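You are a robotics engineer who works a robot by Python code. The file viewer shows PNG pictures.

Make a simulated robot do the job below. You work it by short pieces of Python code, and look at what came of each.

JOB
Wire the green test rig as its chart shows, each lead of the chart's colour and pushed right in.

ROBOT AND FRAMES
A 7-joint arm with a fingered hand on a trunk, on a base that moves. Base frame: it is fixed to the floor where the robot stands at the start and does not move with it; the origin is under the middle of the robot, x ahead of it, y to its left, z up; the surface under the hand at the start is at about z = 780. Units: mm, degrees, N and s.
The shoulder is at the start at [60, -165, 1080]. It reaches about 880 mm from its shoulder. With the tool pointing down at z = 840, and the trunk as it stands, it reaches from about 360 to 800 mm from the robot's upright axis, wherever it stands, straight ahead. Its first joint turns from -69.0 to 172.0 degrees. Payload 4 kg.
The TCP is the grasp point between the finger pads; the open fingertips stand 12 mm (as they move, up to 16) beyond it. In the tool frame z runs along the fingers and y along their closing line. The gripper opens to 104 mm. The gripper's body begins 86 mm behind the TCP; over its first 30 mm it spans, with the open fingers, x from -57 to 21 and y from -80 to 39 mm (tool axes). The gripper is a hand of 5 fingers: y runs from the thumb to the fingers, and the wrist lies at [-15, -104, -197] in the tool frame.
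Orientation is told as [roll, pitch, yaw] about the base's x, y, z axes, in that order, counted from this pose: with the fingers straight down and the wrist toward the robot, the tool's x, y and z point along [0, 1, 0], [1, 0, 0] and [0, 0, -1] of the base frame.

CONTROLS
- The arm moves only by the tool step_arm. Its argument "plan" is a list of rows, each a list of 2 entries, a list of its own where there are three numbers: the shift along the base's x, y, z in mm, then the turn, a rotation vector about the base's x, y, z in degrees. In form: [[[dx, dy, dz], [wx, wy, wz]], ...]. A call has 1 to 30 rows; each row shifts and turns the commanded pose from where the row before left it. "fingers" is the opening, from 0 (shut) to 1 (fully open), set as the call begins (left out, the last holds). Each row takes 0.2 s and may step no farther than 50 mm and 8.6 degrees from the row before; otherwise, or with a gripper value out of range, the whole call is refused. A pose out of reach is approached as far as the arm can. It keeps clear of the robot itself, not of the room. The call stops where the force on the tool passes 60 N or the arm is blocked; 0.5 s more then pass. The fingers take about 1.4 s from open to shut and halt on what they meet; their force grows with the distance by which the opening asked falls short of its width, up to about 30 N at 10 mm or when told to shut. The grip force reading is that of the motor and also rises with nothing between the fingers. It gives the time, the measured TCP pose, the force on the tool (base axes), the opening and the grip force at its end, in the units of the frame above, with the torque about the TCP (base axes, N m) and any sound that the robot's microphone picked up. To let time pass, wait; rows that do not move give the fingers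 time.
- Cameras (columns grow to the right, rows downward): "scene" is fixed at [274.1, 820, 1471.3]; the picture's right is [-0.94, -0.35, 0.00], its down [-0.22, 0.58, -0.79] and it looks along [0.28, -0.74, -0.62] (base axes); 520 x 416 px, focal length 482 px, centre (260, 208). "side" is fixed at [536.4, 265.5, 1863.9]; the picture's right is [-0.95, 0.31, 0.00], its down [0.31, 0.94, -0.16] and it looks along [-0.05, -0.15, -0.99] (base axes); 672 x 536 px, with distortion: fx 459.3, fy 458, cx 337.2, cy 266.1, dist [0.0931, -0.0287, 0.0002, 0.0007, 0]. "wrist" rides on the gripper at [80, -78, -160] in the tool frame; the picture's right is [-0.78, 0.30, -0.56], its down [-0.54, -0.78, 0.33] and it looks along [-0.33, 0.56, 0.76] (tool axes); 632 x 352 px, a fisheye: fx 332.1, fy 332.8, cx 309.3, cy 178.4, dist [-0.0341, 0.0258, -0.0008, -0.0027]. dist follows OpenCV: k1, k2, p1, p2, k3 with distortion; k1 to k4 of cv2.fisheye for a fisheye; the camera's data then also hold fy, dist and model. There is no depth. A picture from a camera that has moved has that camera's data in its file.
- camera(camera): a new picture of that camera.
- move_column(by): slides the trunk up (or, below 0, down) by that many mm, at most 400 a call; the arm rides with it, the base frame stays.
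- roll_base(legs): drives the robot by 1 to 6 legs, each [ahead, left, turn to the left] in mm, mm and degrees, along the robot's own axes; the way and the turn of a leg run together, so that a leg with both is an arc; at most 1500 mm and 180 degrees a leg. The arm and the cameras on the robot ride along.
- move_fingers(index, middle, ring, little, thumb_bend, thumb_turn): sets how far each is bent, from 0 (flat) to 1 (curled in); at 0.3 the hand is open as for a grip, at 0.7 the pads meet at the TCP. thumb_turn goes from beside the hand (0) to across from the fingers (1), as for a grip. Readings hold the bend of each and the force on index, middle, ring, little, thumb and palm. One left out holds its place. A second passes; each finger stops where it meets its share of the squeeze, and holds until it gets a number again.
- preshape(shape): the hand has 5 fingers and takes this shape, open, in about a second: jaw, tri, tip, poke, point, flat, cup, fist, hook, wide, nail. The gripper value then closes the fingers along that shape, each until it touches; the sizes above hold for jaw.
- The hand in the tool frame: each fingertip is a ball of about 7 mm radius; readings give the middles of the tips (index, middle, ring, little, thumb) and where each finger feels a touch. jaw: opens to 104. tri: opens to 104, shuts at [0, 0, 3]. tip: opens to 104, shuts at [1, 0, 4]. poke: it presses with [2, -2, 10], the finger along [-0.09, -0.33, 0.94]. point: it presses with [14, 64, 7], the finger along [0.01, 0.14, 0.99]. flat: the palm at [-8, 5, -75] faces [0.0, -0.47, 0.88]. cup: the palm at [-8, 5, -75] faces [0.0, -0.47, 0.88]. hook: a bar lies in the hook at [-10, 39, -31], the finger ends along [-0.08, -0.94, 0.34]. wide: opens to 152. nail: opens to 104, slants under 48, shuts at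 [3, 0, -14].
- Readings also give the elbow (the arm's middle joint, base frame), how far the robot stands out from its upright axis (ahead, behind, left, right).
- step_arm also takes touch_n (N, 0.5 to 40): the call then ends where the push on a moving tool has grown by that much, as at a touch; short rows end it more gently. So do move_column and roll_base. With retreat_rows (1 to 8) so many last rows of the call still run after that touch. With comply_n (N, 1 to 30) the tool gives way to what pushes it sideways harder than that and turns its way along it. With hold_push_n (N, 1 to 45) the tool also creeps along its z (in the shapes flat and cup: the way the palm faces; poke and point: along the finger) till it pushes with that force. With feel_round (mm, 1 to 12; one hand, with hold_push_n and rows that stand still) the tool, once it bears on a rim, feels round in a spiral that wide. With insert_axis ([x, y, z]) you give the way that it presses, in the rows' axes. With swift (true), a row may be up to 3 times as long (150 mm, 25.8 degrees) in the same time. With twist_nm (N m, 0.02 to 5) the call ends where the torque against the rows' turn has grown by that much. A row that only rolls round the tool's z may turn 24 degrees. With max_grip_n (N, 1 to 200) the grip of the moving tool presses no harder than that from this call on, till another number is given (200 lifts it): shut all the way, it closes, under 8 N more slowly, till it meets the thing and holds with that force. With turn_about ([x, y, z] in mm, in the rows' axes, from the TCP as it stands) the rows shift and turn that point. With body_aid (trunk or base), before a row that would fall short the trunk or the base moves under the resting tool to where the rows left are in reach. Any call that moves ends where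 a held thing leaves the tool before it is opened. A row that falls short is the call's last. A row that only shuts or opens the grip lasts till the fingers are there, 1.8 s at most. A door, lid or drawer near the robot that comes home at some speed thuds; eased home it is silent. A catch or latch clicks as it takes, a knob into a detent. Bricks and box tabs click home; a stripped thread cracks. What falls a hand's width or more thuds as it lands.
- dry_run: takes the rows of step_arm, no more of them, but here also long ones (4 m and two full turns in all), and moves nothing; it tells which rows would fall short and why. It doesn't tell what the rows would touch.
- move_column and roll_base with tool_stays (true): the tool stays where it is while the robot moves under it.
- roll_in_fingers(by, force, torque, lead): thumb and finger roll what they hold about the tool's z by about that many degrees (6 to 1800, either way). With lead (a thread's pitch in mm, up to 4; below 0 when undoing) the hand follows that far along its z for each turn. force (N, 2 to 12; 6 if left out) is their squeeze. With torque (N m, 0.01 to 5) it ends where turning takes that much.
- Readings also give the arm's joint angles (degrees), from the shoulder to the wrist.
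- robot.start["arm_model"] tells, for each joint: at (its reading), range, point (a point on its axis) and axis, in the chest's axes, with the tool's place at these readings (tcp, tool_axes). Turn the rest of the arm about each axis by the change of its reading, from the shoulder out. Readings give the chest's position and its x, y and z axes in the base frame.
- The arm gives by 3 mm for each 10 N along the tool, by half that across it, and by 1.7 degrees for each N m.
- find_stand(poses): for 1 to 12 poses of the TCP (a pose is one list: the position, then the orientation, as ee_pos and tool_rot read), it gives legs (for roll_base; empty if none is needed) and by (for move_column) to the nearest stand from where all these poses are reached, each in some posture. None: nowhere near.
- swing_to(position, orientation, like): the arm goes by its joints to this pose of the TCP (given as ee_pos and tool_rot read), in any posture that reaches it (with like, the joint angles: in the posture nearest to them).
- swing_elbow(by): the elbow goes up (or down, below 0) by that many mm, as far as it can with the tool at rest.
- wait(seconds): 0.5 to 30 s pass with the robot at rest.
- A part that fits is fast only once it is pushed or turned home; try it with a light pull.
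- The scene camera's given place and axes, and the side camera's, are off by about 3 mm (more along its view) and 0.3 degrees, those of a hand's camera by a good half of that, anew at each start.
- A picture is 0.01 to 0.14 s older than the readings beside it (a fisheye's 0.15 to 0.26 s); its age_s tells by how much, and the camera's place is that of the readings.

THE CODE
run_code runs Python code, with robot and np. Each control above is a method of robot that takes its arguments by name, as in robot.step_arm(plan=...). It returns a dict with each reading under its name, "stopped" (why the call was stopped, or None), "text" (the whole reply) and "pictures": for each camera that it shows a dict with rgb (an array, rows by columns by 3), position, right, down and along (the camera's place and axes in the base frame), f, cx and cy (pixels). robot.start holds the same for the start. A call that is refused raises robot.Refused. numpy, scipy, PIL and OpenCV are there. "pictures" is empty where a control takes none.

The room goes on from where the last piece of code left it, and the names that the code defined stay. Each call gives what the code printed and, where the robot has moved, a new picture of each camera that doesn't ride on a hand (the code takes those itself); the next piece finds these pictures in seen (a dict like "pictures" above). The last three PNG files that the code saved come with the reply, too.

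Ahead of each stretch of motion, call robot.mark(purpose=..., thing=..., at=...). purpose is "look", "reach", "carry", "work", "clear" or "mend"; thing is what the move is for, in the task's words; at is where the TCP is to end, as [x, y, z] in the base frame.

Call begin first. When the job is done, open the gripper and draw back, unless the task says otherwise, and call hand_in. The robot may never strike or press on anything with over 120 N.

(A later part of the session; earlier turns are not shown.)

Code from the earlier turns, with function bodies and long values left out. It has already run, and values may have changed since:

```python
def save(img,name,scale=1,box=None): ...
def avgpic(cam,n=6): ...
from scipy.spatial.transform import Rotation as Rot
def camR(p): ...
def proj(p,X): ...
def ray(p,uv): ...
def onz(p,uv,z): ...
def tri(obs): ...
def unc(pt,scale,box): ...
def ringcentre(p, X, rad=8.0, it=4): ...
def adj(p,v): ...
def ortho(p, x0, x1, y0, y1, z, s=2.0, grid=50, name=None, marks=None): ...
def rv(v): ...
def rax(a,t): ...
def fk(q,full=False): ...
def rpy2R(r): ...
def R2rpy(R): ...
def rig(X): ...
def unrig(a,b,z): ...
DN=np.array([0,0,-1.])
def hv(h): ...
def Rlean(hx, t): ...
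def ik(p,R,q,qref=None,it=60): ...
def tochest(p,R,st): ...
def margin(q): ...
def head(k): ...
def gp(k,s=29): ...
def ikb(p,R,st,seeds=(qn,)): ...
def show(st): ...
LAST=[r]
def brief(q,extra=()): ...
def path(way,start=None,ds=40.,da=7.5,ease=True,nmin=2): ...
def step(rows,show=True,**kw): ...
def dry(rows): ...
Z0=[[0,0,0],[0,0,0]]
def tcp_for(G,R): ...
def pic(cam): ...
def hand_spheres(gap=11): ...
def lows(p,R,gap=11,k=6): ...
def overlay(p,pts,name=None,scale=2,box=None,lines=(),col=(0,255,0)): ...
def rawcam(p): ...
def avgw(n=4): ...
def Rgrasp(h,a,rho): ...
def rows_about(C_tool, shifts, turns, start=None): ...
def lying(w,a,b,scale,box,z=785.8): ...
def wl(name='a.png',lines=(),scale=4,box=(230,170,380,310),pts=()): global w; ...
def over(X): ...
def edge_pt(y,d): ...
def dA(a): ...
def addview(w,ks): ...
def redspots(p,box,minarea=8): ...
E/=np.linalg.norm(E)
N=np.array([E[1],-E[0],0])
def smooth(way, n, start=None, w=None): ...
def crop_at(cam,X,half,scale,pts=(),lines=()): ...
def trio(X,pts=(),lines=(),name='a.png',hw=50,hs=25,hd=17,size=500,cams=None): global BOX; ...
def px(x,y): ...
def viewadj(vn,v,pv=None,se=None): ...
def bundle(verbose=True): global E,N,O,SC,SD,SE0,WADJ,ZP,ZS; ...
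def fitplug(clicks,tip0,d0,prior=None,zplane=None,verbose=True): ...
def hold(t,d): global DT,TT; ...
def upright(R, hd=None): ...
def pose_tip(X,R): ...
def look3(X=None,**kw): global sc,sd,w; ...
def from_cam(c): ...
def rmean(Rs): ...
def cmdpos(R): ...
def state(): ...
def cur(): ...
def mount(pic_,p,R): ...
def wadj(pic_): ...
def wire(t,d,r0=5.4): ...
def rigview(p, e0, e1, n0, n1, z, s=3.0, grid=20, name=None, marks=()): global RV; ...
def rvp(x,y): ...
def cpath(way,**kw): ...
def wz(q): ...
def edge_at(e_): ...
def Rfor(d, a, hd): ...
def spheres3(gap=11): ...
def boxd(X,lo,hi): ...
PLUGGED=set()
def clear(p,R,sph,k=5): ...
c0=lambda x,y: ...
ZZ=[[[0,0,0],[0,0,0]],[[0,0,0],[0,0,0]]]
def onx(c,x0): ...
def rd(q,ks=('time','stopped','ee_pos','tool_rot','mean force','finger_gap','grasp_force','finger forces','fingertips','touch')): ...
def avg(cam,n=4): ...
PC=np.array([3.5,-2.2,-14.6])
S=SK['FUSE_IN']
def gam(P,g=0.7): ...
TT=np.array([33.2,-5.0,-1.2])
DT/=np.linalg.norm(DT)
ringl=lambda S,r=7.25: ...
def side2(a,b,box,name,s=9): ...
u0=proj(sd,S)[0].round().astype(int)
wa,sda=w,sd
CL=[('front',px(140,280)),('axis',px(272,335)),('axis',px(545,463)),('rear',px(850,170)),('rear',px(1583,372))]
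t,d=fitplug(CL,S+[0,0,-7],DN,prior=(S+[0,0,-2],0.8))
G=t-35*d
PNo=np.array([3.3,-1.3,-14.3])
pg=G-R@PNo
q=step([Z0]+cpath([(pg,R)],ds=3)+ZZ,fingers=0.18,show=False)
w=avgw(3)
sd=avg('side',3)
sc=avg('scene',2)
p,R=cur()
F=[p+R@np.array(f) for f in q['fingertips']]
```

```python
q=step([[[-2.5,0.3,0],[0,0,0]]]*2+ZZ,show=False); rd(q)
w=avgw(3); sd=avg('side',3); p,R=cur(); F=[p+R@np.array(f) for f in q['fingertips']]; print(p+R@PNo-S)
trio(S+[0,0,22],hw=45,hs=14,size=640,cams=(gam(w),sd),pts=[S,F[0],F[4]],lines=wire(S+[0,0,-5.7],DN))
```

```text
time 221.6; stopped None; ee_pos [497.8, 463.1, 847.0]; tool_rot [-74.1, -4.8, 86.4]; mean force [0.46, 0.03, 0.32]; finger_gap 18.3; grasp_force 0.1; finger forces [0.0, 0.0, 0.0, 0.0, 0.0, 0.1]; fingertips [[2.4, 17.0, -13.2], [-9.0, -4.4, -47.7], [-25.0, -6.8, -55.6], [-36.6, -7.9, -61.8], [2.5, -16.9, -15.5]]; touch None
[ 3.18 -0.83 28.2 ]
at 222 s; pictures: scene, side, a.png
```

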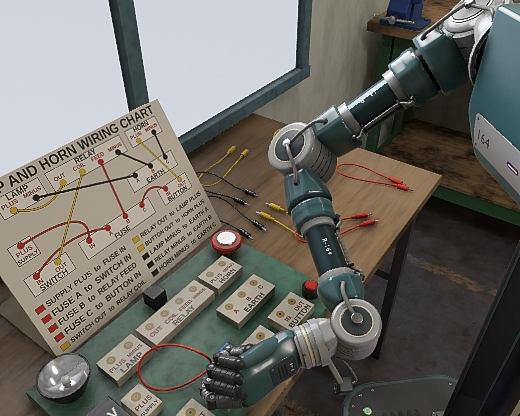

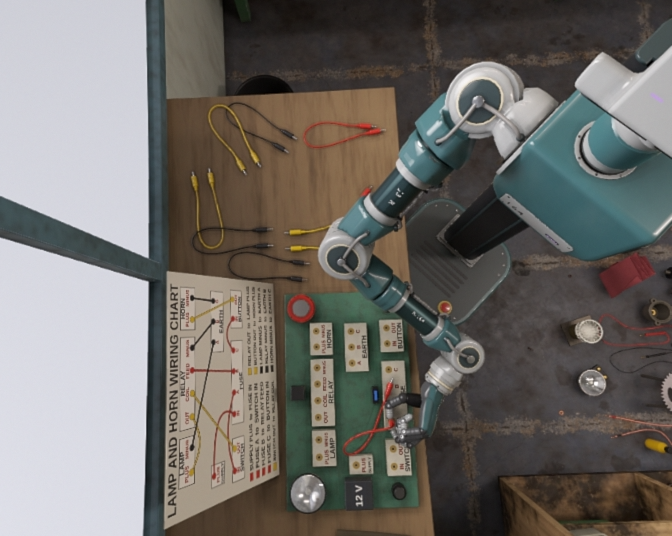

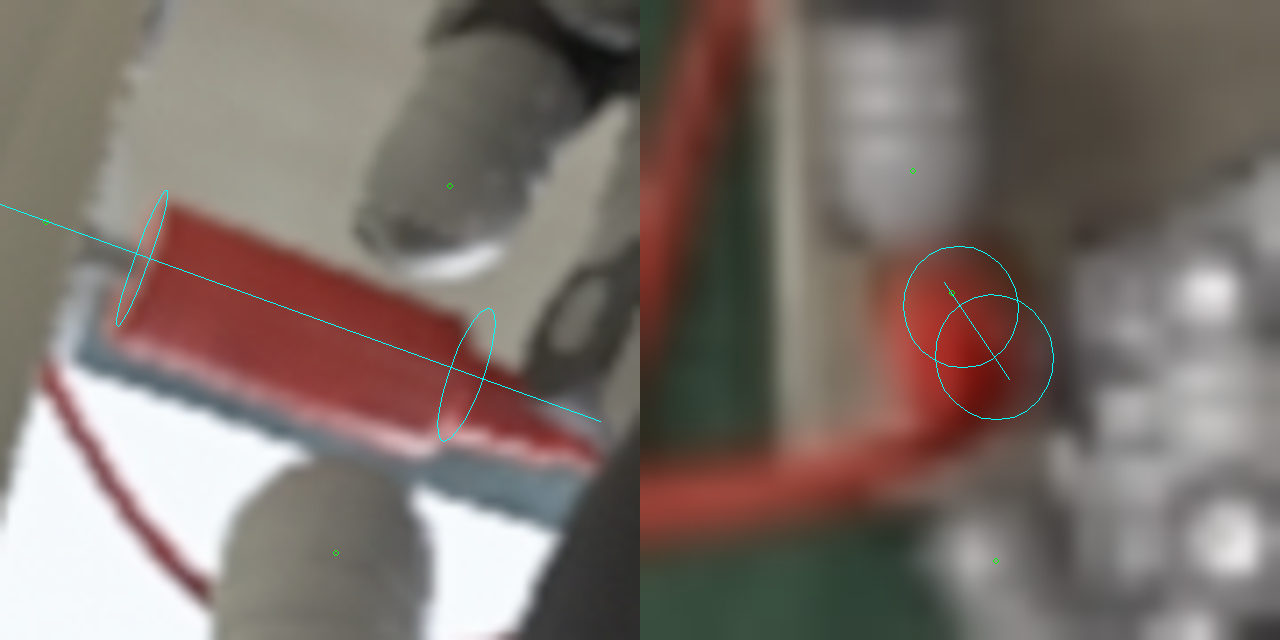

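```python
robot.mark(purpose='work',thing='red lead plug into FUSE IN',at=(p+[-3,0,-8]).tolist())
q=step([Z0]*2,fingers=0.0,max_grip_n=14,show=False); rd(q)
def snd(q): return [(k,q[k]) for k in q if 'sound' in k or 'heard' in k or 'click' in str(q[k]) and k!='text']
if q['finger_gap']>5:
    q=step([[[-1.2,0,-0.8],[0,0,0]]]*2+[Z0]*2,show=False); print(q['ee_pos'],q.get('mean force'),q['finger_gap'],q['finger forces'])
    for i in range(6):
        q=step([[[0,0,-0.9],[0,0,0]]]*2+[Z0]*2,show=False); print(q['ee_pos'],q.get('mean force'),q['finger_gap'],q['finger forces'],q['stopped'],snd(q),q['fingertips'][0],q['fingertips'][4])
        if q['stopped'] or q['mean force'][2]>9 or q['finger_gap']<4.5 or snd(q): break
w=avgw(3); sd=avg('side',3); p,R=cur(); F=[p+R@np.array(f) for f in q['fingertips']]; print(p+R@PNo-S)
trio(S+[0,0,18],hw=45,hs=14,size=640,cams=(gam(w),sd),pts=[S,F[0],F[4]],lines=wire(S+[0,0,-13.3],DN))
```

```text
time 223.1; stopped None; ee_pos [497.3, 462.5, 847.8]; tool_rot [-74.1, -4.8, 86.5]; mean force [0.1, 0.17, 0.2]; finger_gap 6.4; grasp_force 14.6; finger forces [11.7, 0.1, 0.0, 0.0, 11.3, 0.0]; fingertips [[4.3, 9.0, -14.0], [-9.0, -3.4, -54.4], [-24.9, -7.4, -61.7], [-35.9, -6.4, -68.5], [2.2, -12.1, -15.7]]; touch [[4.1, 4.7, -14.8], None, None, None, [2.7, -6.8, -15.0]]
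[494.4, 463.8, 847.2] [-0.01, 0.38, 2.6] 6.2 [11.6, 0.0, 0.0, 0.0, 11.0, 0.0]
[493.9, 465.1, 846.2] [0.58, 0.36, 3.54] 6.1 [11.5, 0.0, 0.0, 0.0, 11.0, 0.1] None [] [4.3, 9.0, -14.0] [2.2, -12.1, -15.7]
[494.2, 465.0, 844.7] [1.77, 1.18, 5.05] 6.1 [12.3, 0.1, 0.0, 0.0, 10.3, 0.0] None [] [4.3, 9.0, -14.0] [2.1, -11.6, -15.7]
[494.5, 465.4, 844.4] [0.92, 0.8, 5.63] 6.1 [12.1, 0.0, 0.0, 0.1, 11.0, 0.0] None [] [4.3, 9.0, -14.0] [2.1, -11.6, -15.7]
[494.7, 465.9, 843.6] [1.65, 0.89, 8.84] 5.9 [12.0, 0.0, 0.0, 0.1, 11.1, 0.1] None [] [4.3, 9.0, -14.0] [0.9, -12.1, -15.6]
[493.6, 464.9, 841.6] [1.86, 0.53, 9.78] 5.9 [11.3, 0.0, 0.0, 0.0, 10.3, 0.1] None [] [4.3, 9.0, -14.0] [0.9, -12.1, -15.6]
[-1.63  0.23 22.23]
at 229 s; pictures: scene, side, a.png
```

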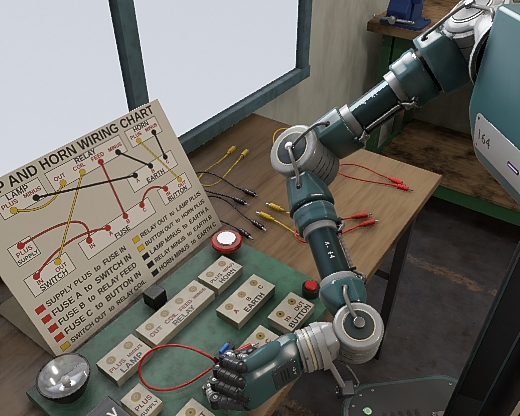

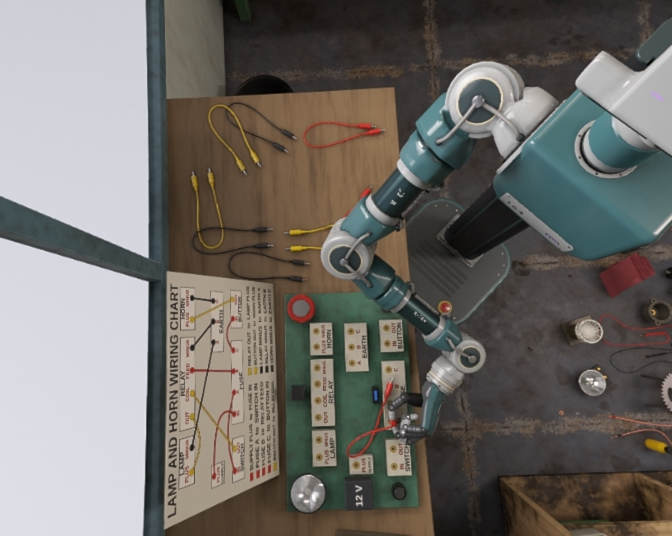

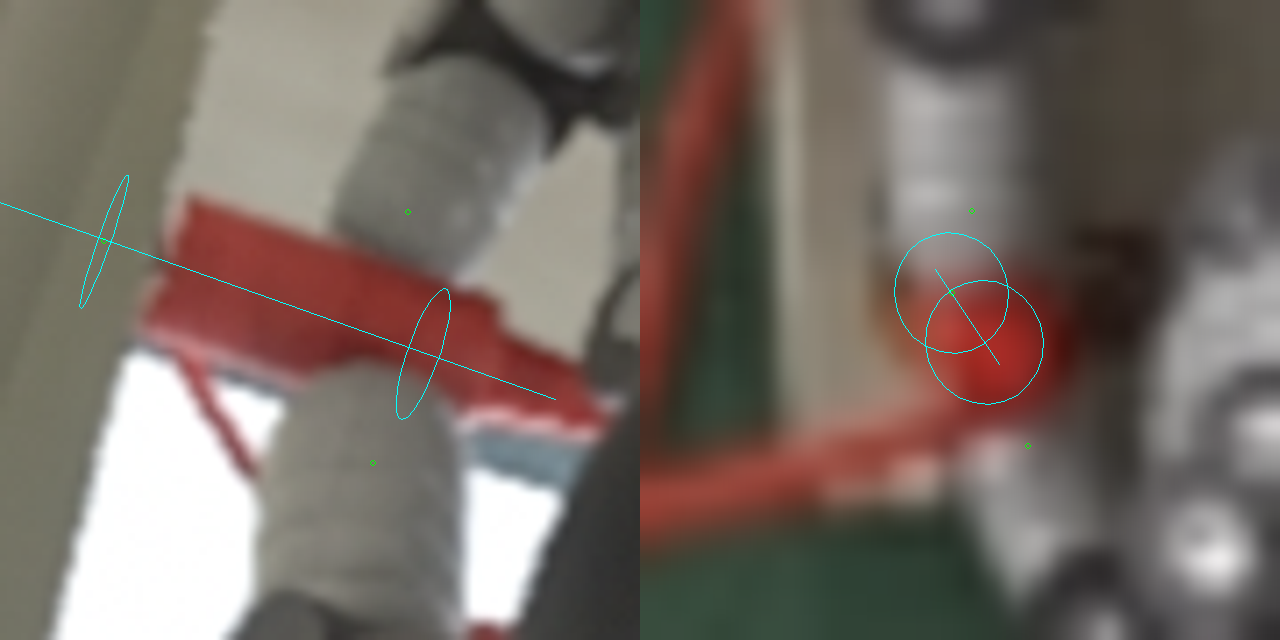

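```python
q=step([[[0.8,0.1,0.3],[0,0,0]]]*2+[Z0]*3,max_grip_n=20,show=False); print(q['ee_pos'],q.get('mean force'),q['finger_gap'],q['finger forces'])
for i in range(4):
    f=np.array(q['mean force']); c=np.clip(f[:2]*0.35,-0.6,0.6)
    q=step([[[c[0]/2,c[1]/2,-0.8],[0,0,0]]]*2+[Z0]*2,show=False); print(q['ee_pos'],q.get('mean force'),q['finger_gap'],q['finger forces'],q['stopped'],snd(q),q['fingertips'][0],q['fingertips'][4])
    if q['stopped'] or q['mean force'][2]>14 or q['finger_gap']<4.5 or snd(q): break
wa=w; w=avgw(3); sd=avg('side',3); p,R=cur(); F=[p+R@np.array(f) for f in q['fingertips']]; print(p+R@PNo-S)
trio(S+[0,0,18],hw=45,hs=14,size=640,cams=(gam(w),sd),pts=[S,F[0],F[4]],lines=wire(S+[0,0,-13.3],DN))
```

```text
[495.4, 464.5, 841.0] [0.89, -0.26, 9.68] 6.3 [17.6, 0.1, 0.0, 0.0, 17.9, 0.0]
[495.8, 465.0, 839.0] [0.22, -0.3, 9.57] 6.4 [17.8, 0.0, 0.0, 0.2, 17.5, 0.1] None [('heard', 'snap')] [4.3, 9.0, -14.0] [2.3, -13.1, -16.0]
[ 0.55  0.15 18.89]
at 231 s; pictures: scene, side, a.png
```

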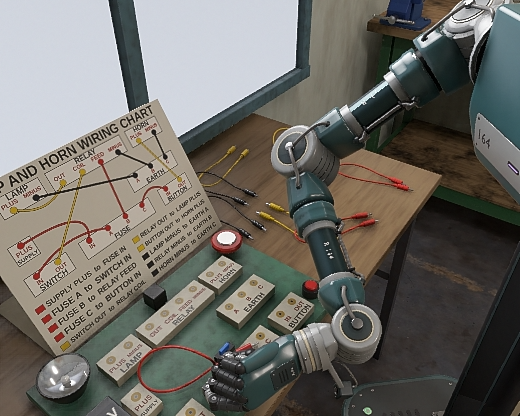

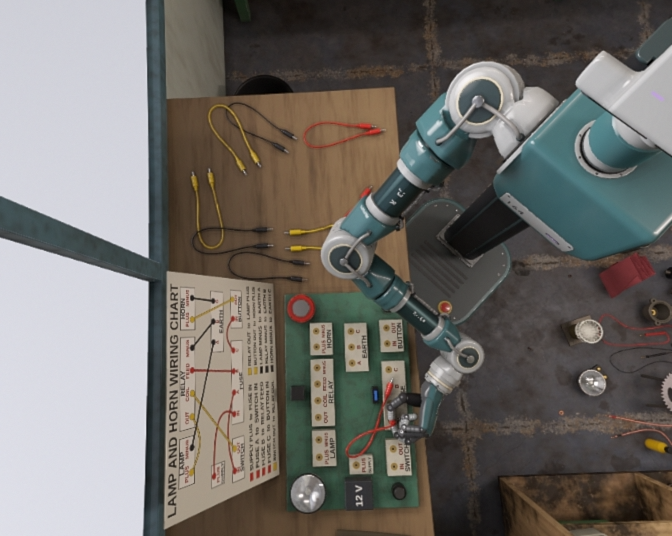

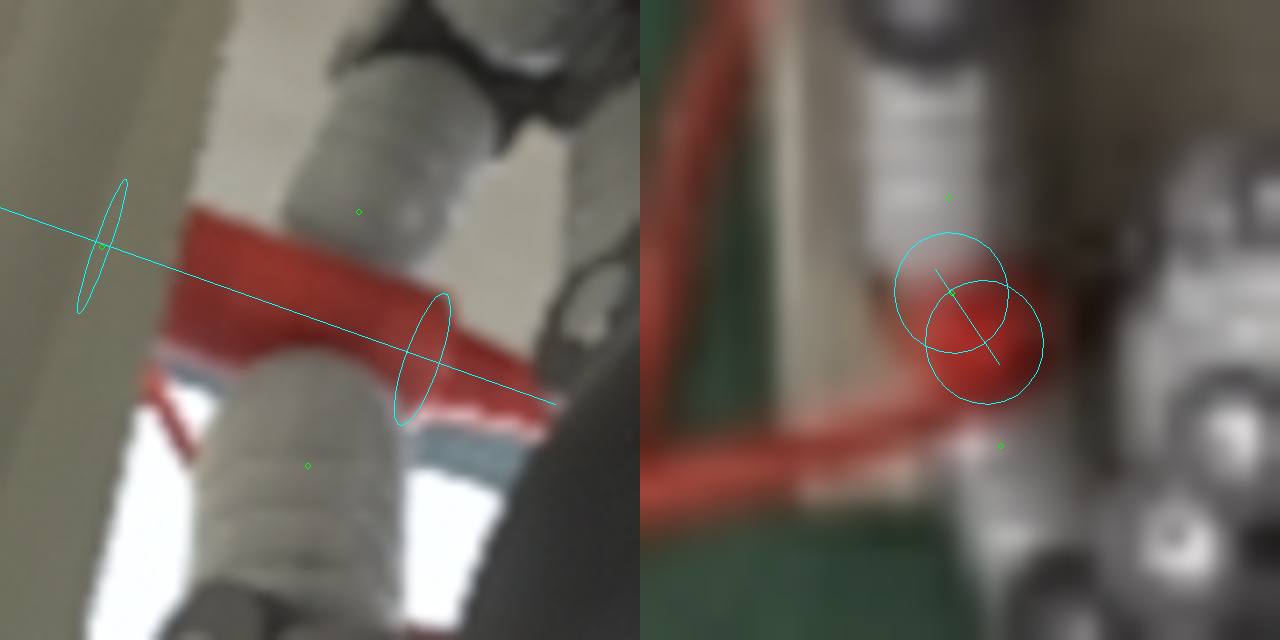

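```python
for i in range(6):
    q=step([[[0,0,1.0 if i else 2.0],[0,0,0]]]*2+[Z0]*2,show=False); print(q['ee_pos'],q.get('mean force'),q['finger_gap'],q['finger forces'],snd(q))
    if q['mean force'][2]<-1.5: break
w=avgw(2); p,R=cur(); print(p+R@PNo-S)
trio(S+[0,0,18],hw=45,hs=14,size=500,cams=(gam(w),),pts=[S],lines=wire(S+[0,0,-13.3],DN))
```

```text
[496.0, 464.3, 839.6] [0.62, 0.7, 2.08] 6.4 [17.9, 0.1, 0.0, 0.0, 17.0, 0.0] []
[496.0, 464.2, 842.0] [0.27, -0.04, -0.25] 6.1 [17.6, 0.0, 0.1, 0.0, 18.7, 0.0] []
[497.6, 465.7, 842.7] [-0.12, -1.2, -3.58] 5.9 [17.2, 0.0, 0.0, 0.0, 18.5, 0.0] []
[ 1.99  0.44 23.07]
at 235 s; pictures: scene, side, a.png
```

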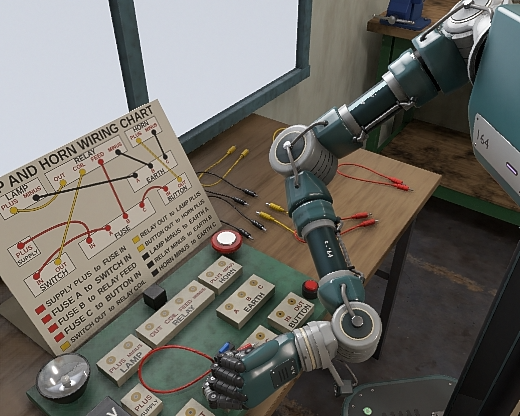

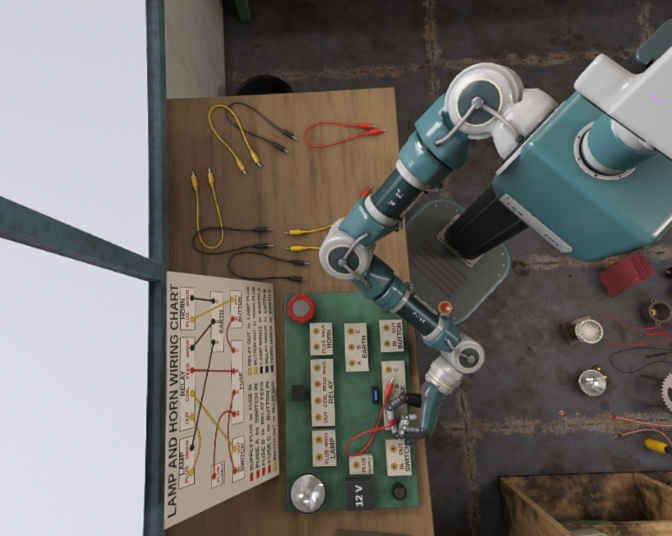

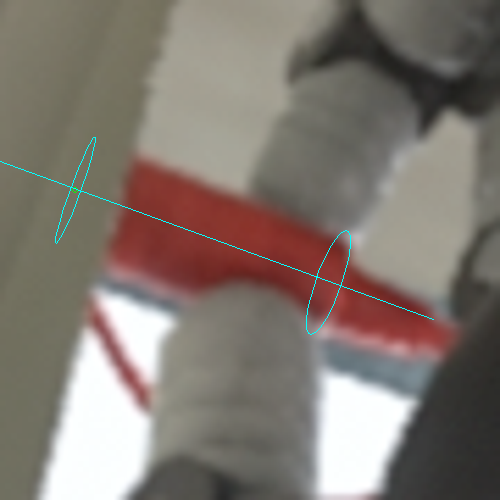

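```python
PLUGGED.add('FUSE_IN')
sd=avg('side',4); sc=avg('scene',3)
I=rigview(sd,60,220,-210,-90,825,s=5,name='a.png')
I2=rigview(sc,60,220,-210,-90,825,s=5,name='b.png')
```

```text
at 235 s; pictures: a.png, b.png
```

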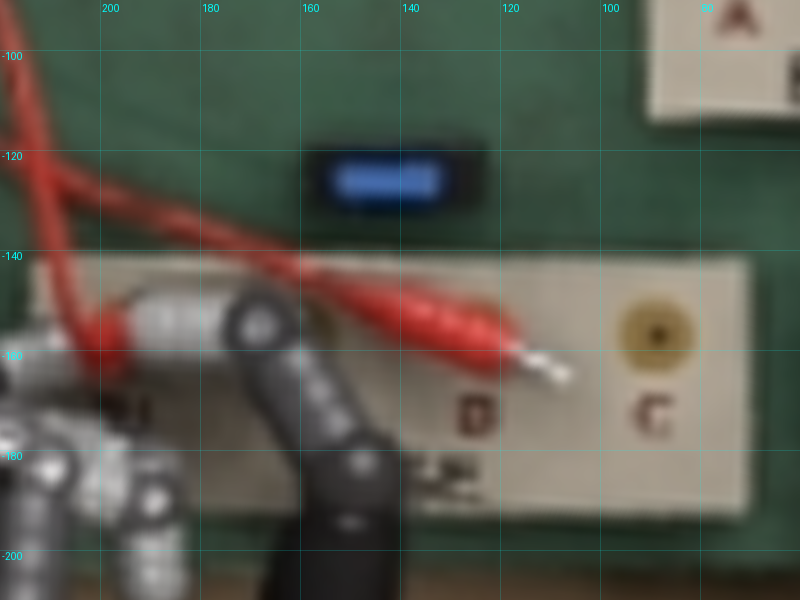

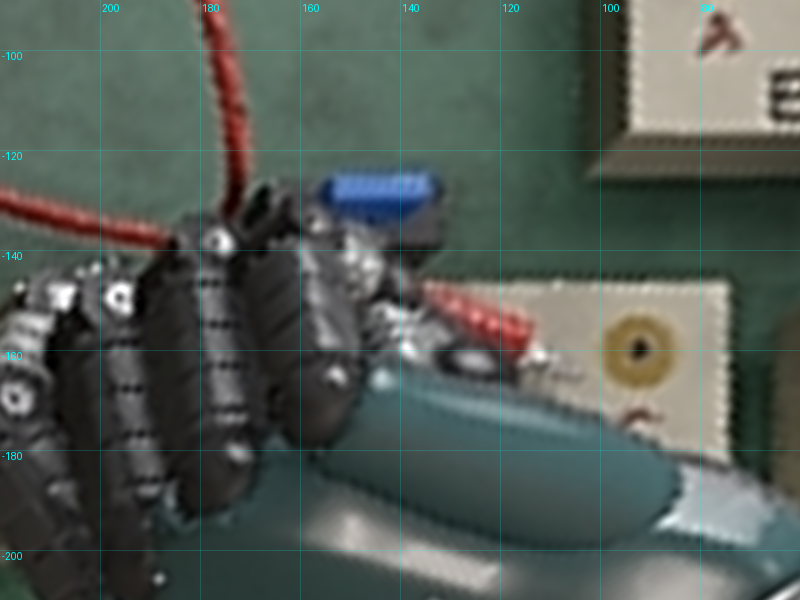

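```python
def spheresN(gap=11):
    o=(gap-7)/2
    return {'itip':([3,9+o,-13.5],7),'iDIP':([3,23+o,-18.5],7.7),'iPIP':([4,37+o*.8,-34],9),'iP1':([6,35+o*.4,-60],10),'iMCP':([9,29,-85],12),
     'ttip':([3,-12+-o,-15],8),'tIP':([3,-34-o,-21],9.3),'tP1':([2,-38-o*.8,-36],10),'tMCP':([0,-40-o*.5,-52],12),'tbase':([0,-38,-85],17),
     'mPIP':([-10,34,-34],9),'mDIP':([-10,12,-37],8),'mtip':([-9,-3,-50],7.5),'rPIP':([-28,32,-40],9),'rDIP':([-26,8,-43],8),'rtip':([-25,-6,-57],7.5),
     'lPIP':([-45,24,-48],9),'lDIP':([-40,6,-48],8),'ltip':([-36,-8,-63],7.5),
     'lMCP':([-47,20,-88],12),'palm1':([-42,-20,-105],17),'palm2':([5,-10,-110],20),'flange':([-15,-60,-140],42),'cam':([85,-87,-170],24),'drum':([-15,-104,-197],68)}
def chk(poses,gap=20,k=2):
    out=[(clear(pp,RR,spheresN(gap),1)[0],i) for i,(pp,RR) in enumerate(poses)]; out.sort(); print('least clearance',out[:k+1])
A=unrig(105.3,-166,824.9); h=232.
G=A-24*hv(h); Rg=Rlean(226,-10); pg=G+[0,0,2.5]-Rg@PNo
p,R=cur()
way=[(p-22*R[:,2]+[0,0,8],R),(p-30*R[:,2]+[0,0,50]-25*E,Rlean(195,-50)),(pg+[0,0,45]-8*N,Rlean(218,-20)),(pg+[0,0,16],Rg)]
rows,poses=path(way,start=(p,R),ds=25,da=7)
chk(poses[2:]); print(clear(pg,Rg,spheresN(20),5))
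d_=dry(rows+[[[0,0,-16],[0,0,0]]])
G2=unrig(100,-166,827); R2=Rlean(216,31); p2=G2-R2@PNo; print(clear(p2,R2,spheresN(18),7)); dry([[(p2-p).tolist(),np.degrees(Rot.from_matrix(R2@R.T).as_rotvec()).tolist()]]);
```

```text
least clearance [((14.4, 'itip', 'FUSE_IN'), 0), ((15.7, 'ttip', 'fuse'), 11), ((23.0, 'itip', 'FUSE'), 10)]
[(0.3, 'itip', 'FUSE'), (1.0, 'ttip', 'FUSE'), (2.5, 'ttip', 'fuse'), (4.5, 'iDIP', 'FUSE'), (9.0, 'lPIP', 'FUSE_IN')]
DRY: every row is in reach
fingertips at the last pose, as now bent (base frame): [[455.0, 403.0, 829.0], [465.0, 400.0, 876.0], [477.0, 409.0, 885.0], [486.0, 416.0, 892.0], [468.0, 389.0, 830.0]]
[(-0.2, 'itip', 'FUSE'), (0.0, 'ttip', 'FUSE'), (2.6, 'lPIP', 'FUSE'), (3.3, 'iDIP', 'FUSE'), (4.4, 'lDIP', 'fuse'), (4.5, 'rPIP', 'FUSE'), (7.2, 'lDIP', 'FUSE')]
DRY: every row is in reach
fingertips at the last pose, as now bent (base frame): [[439.0, 381.0, 829.0], [473.0, 393.0, 861.0], [488.0, 401.0, 859.0], [500.0, 407.0, 857.0], [451.0, 364.0, 831.0]]
at 235 s; pictures: scene, side
```

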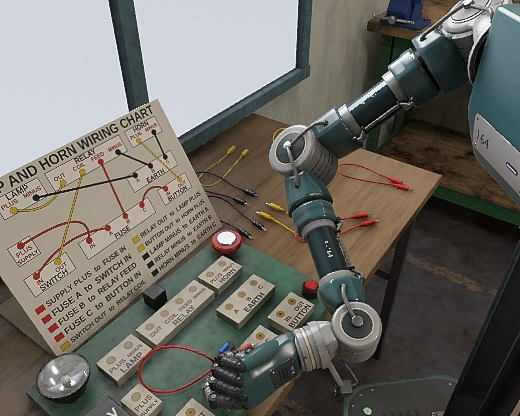

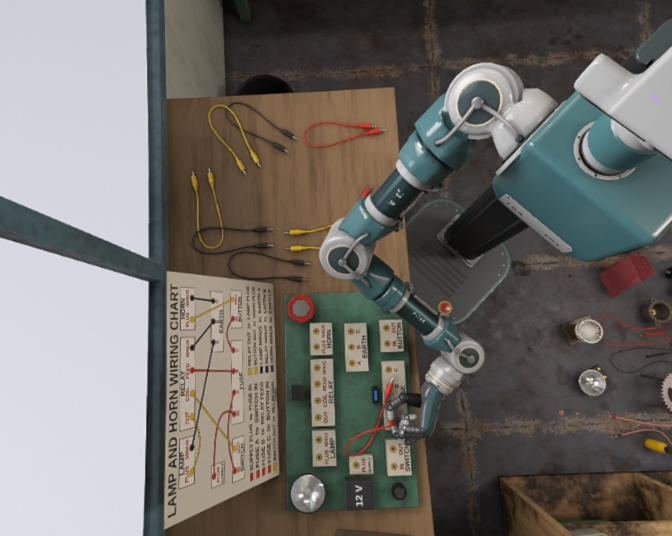

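```python
robot.mark(purpose='clear',thing='red lead plug in FUSE IN',at=way[0][0].tolist())
q=step([[[0,0,-1],[0,0,0]]],fingers=0.2,show=False)
robot.mark(purpose='reach',thing='red lead, second plug',at=pg.tolist())
q=step(cpath(way,ds=25,da=7)+ZZ,show=False); rd(q)
def look(X,lines=(),pts=(),hw=55,hs=25,hd=22,size=560):
    global w,sc,sd,p,R,F
    w=avgw(3); sc=avg('scene',2); sd=avg('side',2); p,R=cur(); F=[p+R@np.array(f) for f in LAST[0]['fingertips']]
    trio(X,pts=[F[0],F[4]]+list(pts),lines=lines,hw=hw,hs=hs,hd=hd,size=size,cams=(gam(w,0.8),sc,sd))
look(G+[0,0,5],lines=wire(A,hv(h)))
```

```text
time 239.8; stopped None; ee_pos [466.7, 401.1, 830.7]; tool_rot [-10.2, 0.0, 136.0]; mean force [0.11, -0.01, -0.11]; finger_gap 20.5; grasp_force 0.0; finger forces [0.0, 0.0, 0.0, 0.0, 0.1, 0.0]; fingertips [[2.0, 17.2, -12.6], [-9.3, -4.2, -47.1], [-24.7, -6.9, -55.5], [-35.5, -9.0, -62.0], [3.6, -19.7, -16.0]]; touch None
at 240 s; pictures: scene, side, a.png
```

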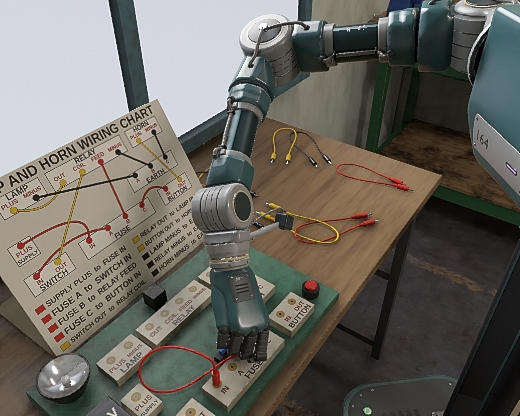

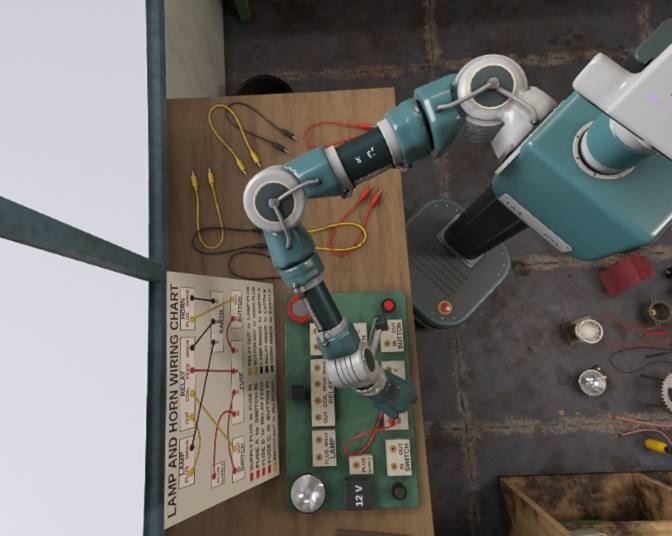

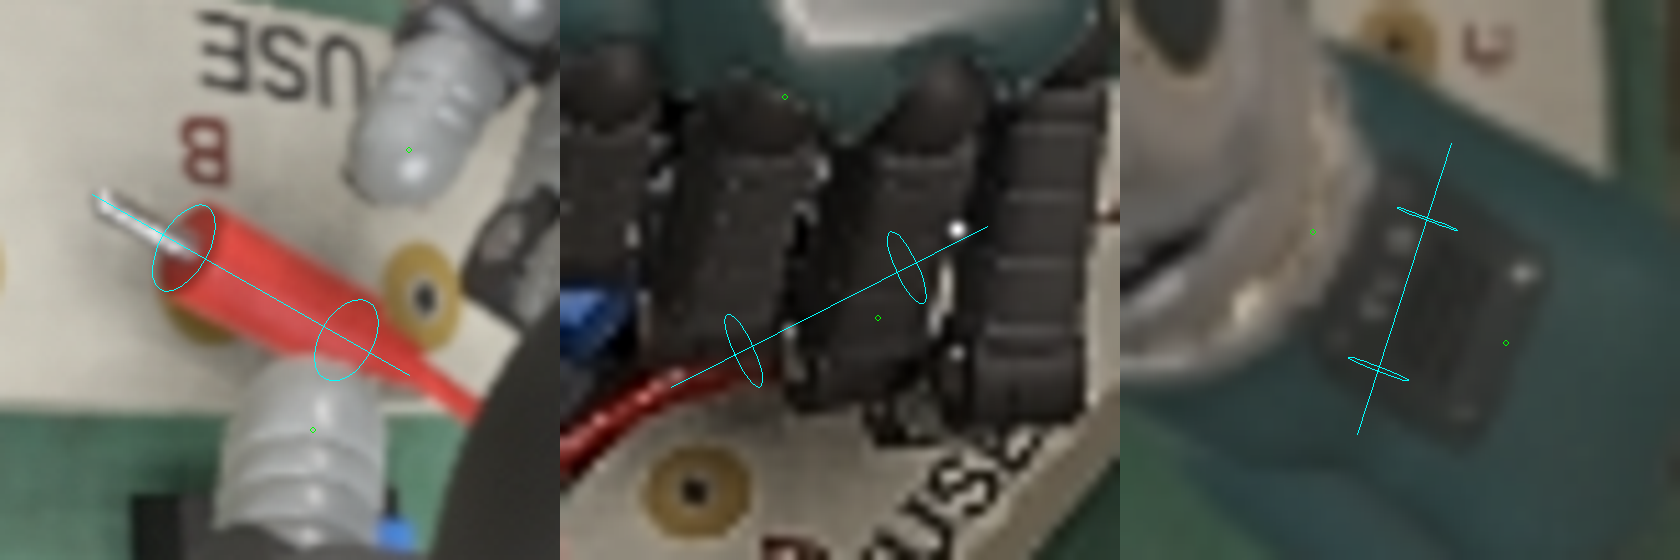

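```python
q=step([[[0,0,-6],[0,0,0]],[[0,0,-6],[0,0,0]]]+[[[0,0,-1.2],[0,0,0]]]*6,touch_n=2.5,show=False); rd(q)
q=step([Z0]*1,fingers=0,max_grip_n=8,show=False); rd(q)
p,R=cur(); print((p+R@PNo))
if q['finger_gap']>3.5:
    h2=216.; A2=unrig(98,-167,824.9)+33*hv(h2); G2=A2-24*hv(h2); z=(p+R@PNo)[2]
    R2=Rlean(h2,0); p2=np.r_[G2[:2],z+0.3]-R2@PNo
    robot.mark(purpose='carry',thing='red lead, second plug',at=p2.tolist())
    q=step(cpath([(p*0.8+p2*0.2+[0,0,2.5],rmean([R,R,R,R,R2])),(p*0.2+p2*0.8+[0,0,2.5],rmean([R,R2,R2,R2,R2])),(p2,R2)],ds=9,da=4)+[Z0],show=False); rd(q)
    G3=A2-34*hv(h2); R3=Rlean(h2,31); p3=np.r_[G3[:2],831.5]-R3@PNo
    robot.mark(purpose='reach',thing='red lead, second plug',at=(p3-[0,0,4]).tolist())
    q=step([Z0]+cpath([(p3,R3)],ds=8,da=6)+ZZ,fingers=0.19,show=False); rd(q)
    look(G3,lines=wire(A2,hv(h2)))
```

```text
time 242.4; stopped stopped in row 8: the force on the tool changed by as much as was asked; the commanded pose now lies on the row's line, as far along as the tool got; ee_pos [467.0, 403.8, 815.0]; tool_rot [-10.1, 0.0, 135.9]; mean force None; finger_gap 21.4; grasp_force 0.2; finger forces [1.3, 0.0, 0.1, 0.0, 0.1, 0.0]; fingertips [[3.3, 17.6, -14.0], [-9.3, -4.2, -47.1], [-24.7, -6.9, -55.5], [-35.5, -9.0, -62.0], [1.3, -18.7, -15.0]]; touch [[6.1, 14.2, -7.1], None, None, None, None]
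time 243.5; stopped None; ee_pos [467.0, 402.7, 814.3]; tool_rot [-10.1, 0.0, 136.0]; mean force [-0.11, 0.28, 1.32]; finger_gap 9.9; grasp_force 8.0; finger forces [3.3, 0.1, 0.0, 0.0, 3.0, 0.0]; fingertips [[3.9, 9.6, -15.3], [-9.2, -4.4, -49.0], [-25.1, -7.1, -57.6], [-35.2, -7.4, -63.3], [2.9, -13.1, -16.3]]; touch [[3.1, 4.8, -11.8], None, None, None, [4.0, -7.0, -15.2]]
[463.62 397.1  827.33]
time 245.3; stopped None; ee_pos [437.5, 372.6, 814.0]; tool_rot [0.2, -0.4, 126.3]; mean force None; finger_gap 6.6; grasp_force 7.9; finger forces [6.6, 0.0, 0.1, 0.0, 6.6, 0.0]; fingertips [[4.1, 9.0, -14.9], [-8.8, -2.4, -59.1], [-25.6, -5.6, -64.2], [-37.5, -4.9, -70.3], [1.6, -13.5, -15.0]]; touch [[2.4, 4.4, -12.2], None, None, None, [3.0, -6.6, -14.1]]
time 248.4; stopped None; ee_pos [441.0, 370.8, 818.2]; tool_rot [31.1, 0.2, 126.1]; mean force [0.33, 0.21, -0.01]; finger_gap 19.7; grasp_force 0.2; finger forces [0.1, 0.0, 0.0, 0.0, 0.0, 0.0]; fingertips [[2.4, 17.1, -12.8], [-8.3, -3.8, -48.2], [-25.0, -7.1, -55.2], [-36.6, -8.8, -62.4], [2.8, -17.6, -14.9]]; touch None
at 248 s; pictures: scene, side, a.png
```

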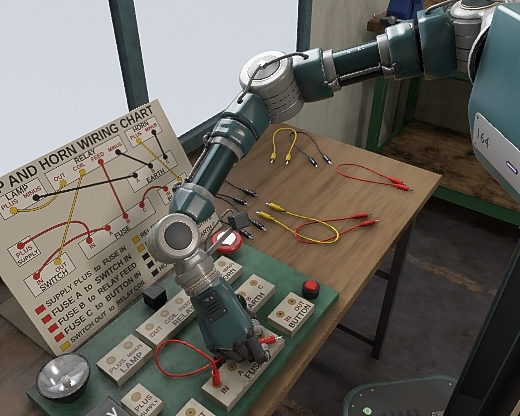

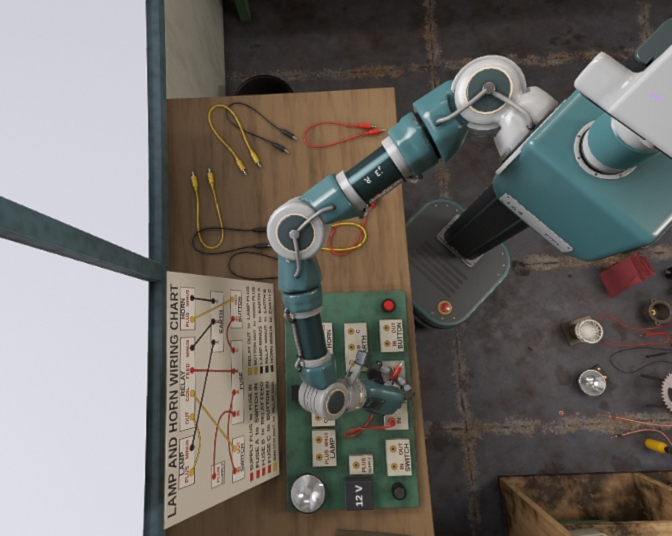

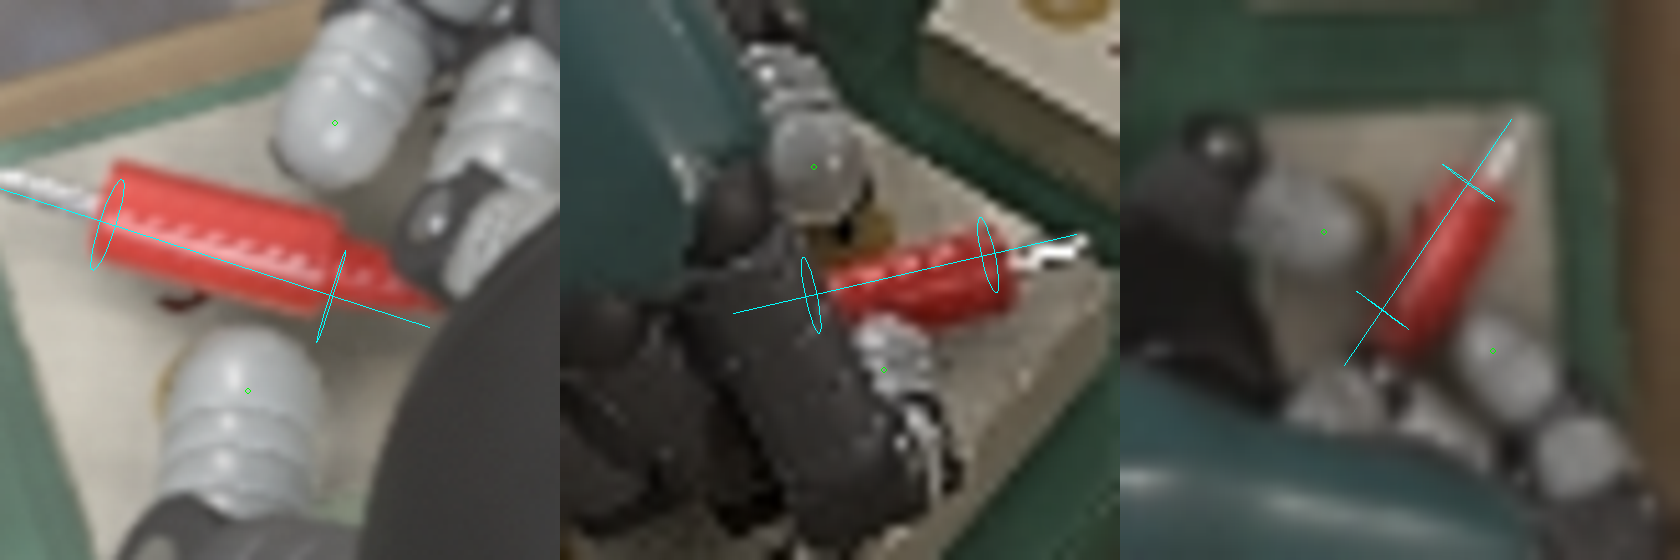

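```python
from scipy.ndimage import map_coordinates, gaussian_filter
from scipy.optimize import least_squares
DIM=dict(r=5.45,f=13.6,b=39.8,r1=4.1,r2=2.5,t=52.)
def plugness(P,col):
    I=P['rgb'].astype(float)+4; r,g,b=I[...,0],I[...,1],I[...,2]
    if col=='R': return np.clip((r-np.maximum(g,b))/(r+12),0,1)
    if col=='Y': return np.clip((np.minimum(r,g*1.15)-b)/(r+20),0,1)
    return np.clip(1-np.sqrt((r+g+b)/3/200),0,1)
def outline(c,t,d):
    # points of the plug's outline as seen from c, and outward directions
    D=DIM; v=t-25*d-c; v/=np.linalg.norm(v); n=np.cross(d,v); n/=np.linalg.norm(n); m=np.cross(n,d)
    P=[];O_=[]
    for sg in (1,-1):
        for s in np.linspace(D['f']+2,D['b']-2,9): P.append(t-s*d+sg*D['r']*n); O_.append(sg*n)
        for k in (0.25,0.45,0.65,0.85): P.append(t-(D['b']+k*(D['t']-D['b']))*d+sg*(D['r1']+k*(D['r2']-D['r1']))*n); O_.append(sg*n)
        vf=t-D['f']*d-c; sf=-np.sign(vf@d)*np.sign(m@vf)
        for an in (35,48,60): P.append(t-D['f']*d+D['r']*(sg*np.sin(np.radians(an))*n+sf*np.cos(np.radians(an))*m)); O_.append(d)
    return np.array(P),np.array(O_)
def occl(c,X,cam):
    # true where the hand hides a point
    q=LAST[0]; p_,R_=cur(); ft=np.array(q['fingertips']); sp=spheresN(q['finger_gap']); g=lambda k:np.array(sp[k][0],float)
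    caps=[(ft[0],g('iDIP'),7.8),(g('iDIP'),g('iPIP'),9),(g('iPIP'),g('iMCP'),10.5),(ft[4],g('tIP'),9),(g('tIP'),g('tMCP'),11),(g('tMCP'),g('tbase'),19)]
    for f,i in (('m',1),('r',2),('l',3)): caps+=[(ft[i],g(f+'DIP'),9),(g(f+'DIP'),g(f+'PIP'),9.5),(g(f+'PIP'),g(f+'PIP')*[1,0,0]+[0,27,-88],11)]
    caps+=[(np.array([-35,0,-100.]),np.array([0,0,-100.]),28),(np.array([-15,-20,-115.]),np.array([-15,-104,-197.]),42)]
    Xt=(X-p_)@R_; ct=R_.T@(c-p_); out=np.zeros(len(X),bool); V=Xt-ct; L=np.linalg.norm(V,axis=1); V/=L[:,None]
    for a,b,r in caps:
        for k in np.linspace(0,1,7):
            z=a+k*(b-a)-ct; s=V@z; out|=(np.linalg.norm(z-V*s[:,None],axis=1)<r+0.3)&(s<L+3)
    return out
def track(cams,col,f,x0,sg,rng=(5,2.5,1.5,1.2),grid=None,verbose=True):
    # f(x)->(tip,dir); x0 and sg: prior and its spread
    x0=np.array(x0,float); sg=np.array(sg,float); x=x0.copy(); M=[plugness(c,col) for c in cams]
    def geo(cam,x):
        X,O_=outline(cam['position'],*f(x)); U=proj(cam,X); Nn=proj(cam,X+0.5*O_)-U; Nn/=np.linalg.norm(Nn,axis=1)[:,None]+1e-9; return X,U,Nn
    sm=lambda m,U:map_coordinates(m,[U[...,1],U[...,0]],order=1,mode='nearest')
    if grid is not None:
        best=-1e9; rs=np.random.RandomState(0); xb=x
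        for it,(n_,sc_) in enumerate(((700,1),(300,0.3))):
            xc=xb.copy()
            for j in range(n_):
                xx=xc+rs.uniform(-1,1,len(x))*np.array(grid)*sc_*(j>0); s_=0
                for cam,m in zip(cams[:1],M):
                    X,U,Nn=geo(cam,xx); o=2.2 if it==0 else 1.3; s_+=np.clip(sm(m,U-o*Nn)-sm(m,U+o*Nn),-0.3,0.5).sum()
                if s_>best: best,xb=s_,xx
        x=xb; rng=(2,1.5,1.2)
    for r_ in rng:
        obs=[]
        for cam,m in zip(cams,M):
            X,U,Nn=geo(cam,x); mm=np.linalg.norm(X[0]-cam['position'])/cam['f']; rr=r_ if mm<1 else min(r_,1.5)
            ks=np.arange(-rr,rr+.01,0.1); Q=U[:,None,:]+ks[None,:,None]*Nn[:,None,:]; Gd=sm(m,Q-0.8*Nn[:,None,:])-sm(m,Q+0.8*Nn[:,None,:])
            j=Gd.argmax(1); st=Gd.max(1); Wt=np.clip(Gd-0.75*st[:,None],0,None); off=(Wt*ks).sum(1)/np.maximum(Wt.sum(1),1e-9)
            ok=(st>(0.10 if col!='K' else 0.06))&(j>0)&(j<len(ks)-1)&~occl(cam['position'],X,cam)
            obs.append((cam,U+off[:,None]*Nn,Nn,ok,0.45 if mm<1 else 0.8))
        def res(x):
            out=list((x-x0)/sg)
            for cam,Ue,Nn,ok,s_ in obs:
                e=((proj(cam,outline(cam['position'],*f(x))[0])-Ue)*Nn).sum(1)[ok]/s_; out+=list(np.sign(e)*np.sqrt(2*(np.sqrt(1+e*e)-1)))
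            return np.array(out)
        so=least_squares(res,x); x=so.x
    sdv=np.sqrt(np.diag(np.linalg.inv(so.jac.T@so.jac)))
    if verbose: print('edges',[int(o[3].sum()) for o in obs],'rms %.2f'%np.sqrt(np.mean(so.fun**2)),'x',x.round(2),'sd',sdv.round(2))
    return x
def lyingfit(col,A,h,cams=None,grid=(7,7,14),sz=0.01,sp=0.05):
    C=A-27*hv(h); f=lambda x:(lambda d:(C+x[0]*hv(h)+x[1]*hv(h-90)+[0,0,x[3]]+27*d,d))(hv(h+x[2])*np.cos(np.radians(x[4]))+DN*np.sin(np.radians(x[4])))
    x=track(cams or [w],col,f,[0,0,0,0,0],[10,10,20,sz,sp],grid=None if grid is None else list(grid)+[0,0]); return f(x)[0],h+x[2]
import time; t0=time.time()
A,h=lyingfit('R',A2,h2); print(rig(A),h,time.time()-t0)
trio(A-25*hv(h),lines=wire(A,hv(h)),pts=list(outline(w['position'],A,hv(h))[0]),hw=55,size=900,cams=(w,))
```

```text
edges [23] rms 0.62 x [1.42 2.99 3.16 0.   0.  ] sd [0.11 0.09 0.39 0.01 0.05]
[  71.72 -189.21  824.9 ] 219.15700602437553 2.1583447456359863
at 248 s; pictures: a.png
```

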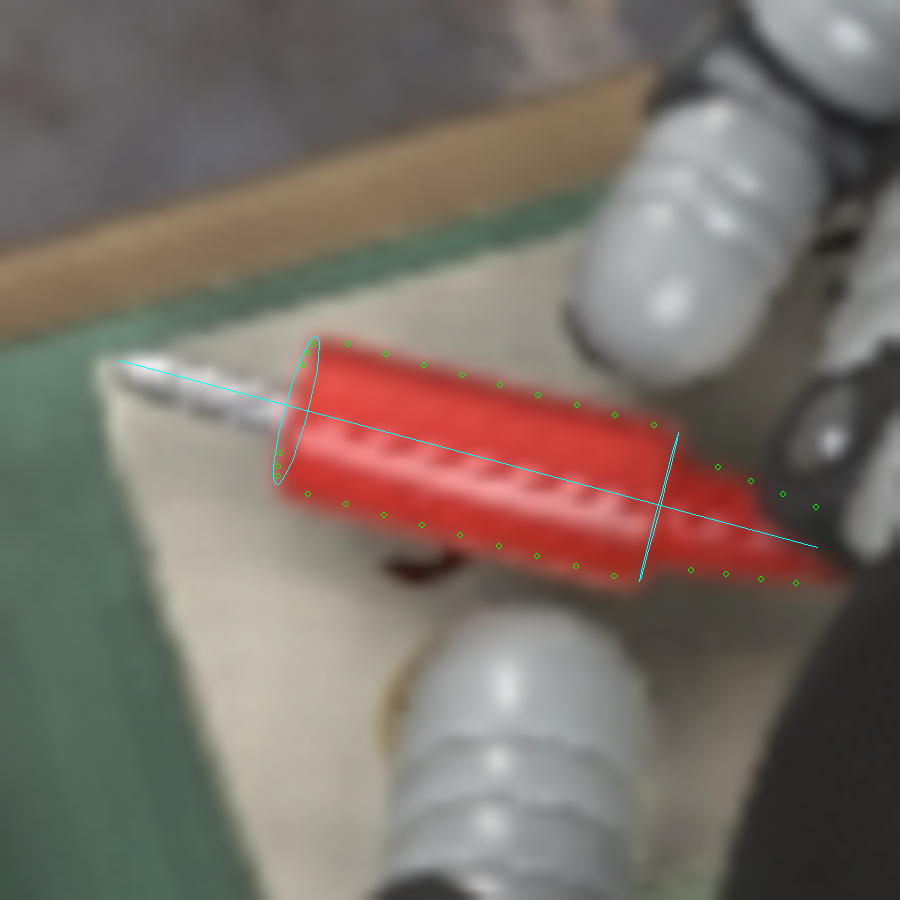

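```python
DIM['r']=5.8
def land_close(A,h,zs,s=34,lean=32,grip=10,col='R'):
    # zs: the surface's height
    G=A-s*hv(h); Rg=Rlean(h,lean); pg=np.r_[G[:2],zs+10.0]-Rg@PNo
    p0,R0=cur(); rows=path([(np.r_[pg[:2],max(pg[2],p0[2]*0.5+pg[2]*0.5)],Rg),(pg-[0,0,0.5],Rg)],start=(p0,R0),ds=5,da=3,ease=False)[0]
    q=step(rows+[[[0,0,-1.0],[0,0,0]]]*6,touch_n=2.5,show=False)
    print('landed',q['stopped'] is not None,'tip heights',[round(float((np.array(q['ee_pos'])+rpy2R(q['tool_rot'])@np.array(q['fingertips'][i]))[2]-zs),1) for i in (0,4)],q['finger forces'],q.get('touch'))
    return q
def shut(grip=10):
    q=step([Z0]*4,fingers=0.0,max_grip_n=grip,hold_push_n=3,show=False); rd(q,('ee_pos','mean force','finger_gap','grasp_force','finger forces','fingertips','touch')); return q
q=land_close(A,h,819.4,lean=32)
if max(q['finger forces'][1:4])<0.8:
    q=shut()
    w=avgw(3); p,R=cur(); A,h=lyingfit('R',A,h,grid=(4,4,8),sz=0.3,sp=0.7); hold(A,hv(h)); print('TT',TT,'DT',DT); TT0,DT0=TT.copy(),DT.copy()
    look(A-22*hv(h),lines=wire(A,hv(h)))
```

```text
landed True tip heights [8.7, 9.6] [1.2, 0.0, 0.0, 0.1, 0.0, 0.0] [[-3.2, 20.1, -7.9], None, None, None, None]
ee_pos [436.5, 372.9, 812.9]; mean force [0.56, -0.21, 3.61]; finger_gap 6.3; grasp_force 10.2; finger forces [10.2, 0.0, 0.1, 0.0, 8.8, 0.0]; fingertips [[3.9, 9.5, -14.3], [-8.8, -2.2, -58.8], [-25.1, -4.1, -65.3], [-36.9, -5.3, -70.7], [2.6, -13.1, -16.0]]; touch [[1.9, 4.5, -12.2], None, None, None, [2.8, -8.6, -12.6]]
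edges [20] rms 0.53 x [-0.78 -2.16  2.66  0.06  0.07] sd [0.12 0.16 0.49 0.3  0.7 ]
TT [29.92 -3.72  5.31] DT [ 0.85 -0.05  0.53]
at 253 s; pictures: scene, side, a.png
```

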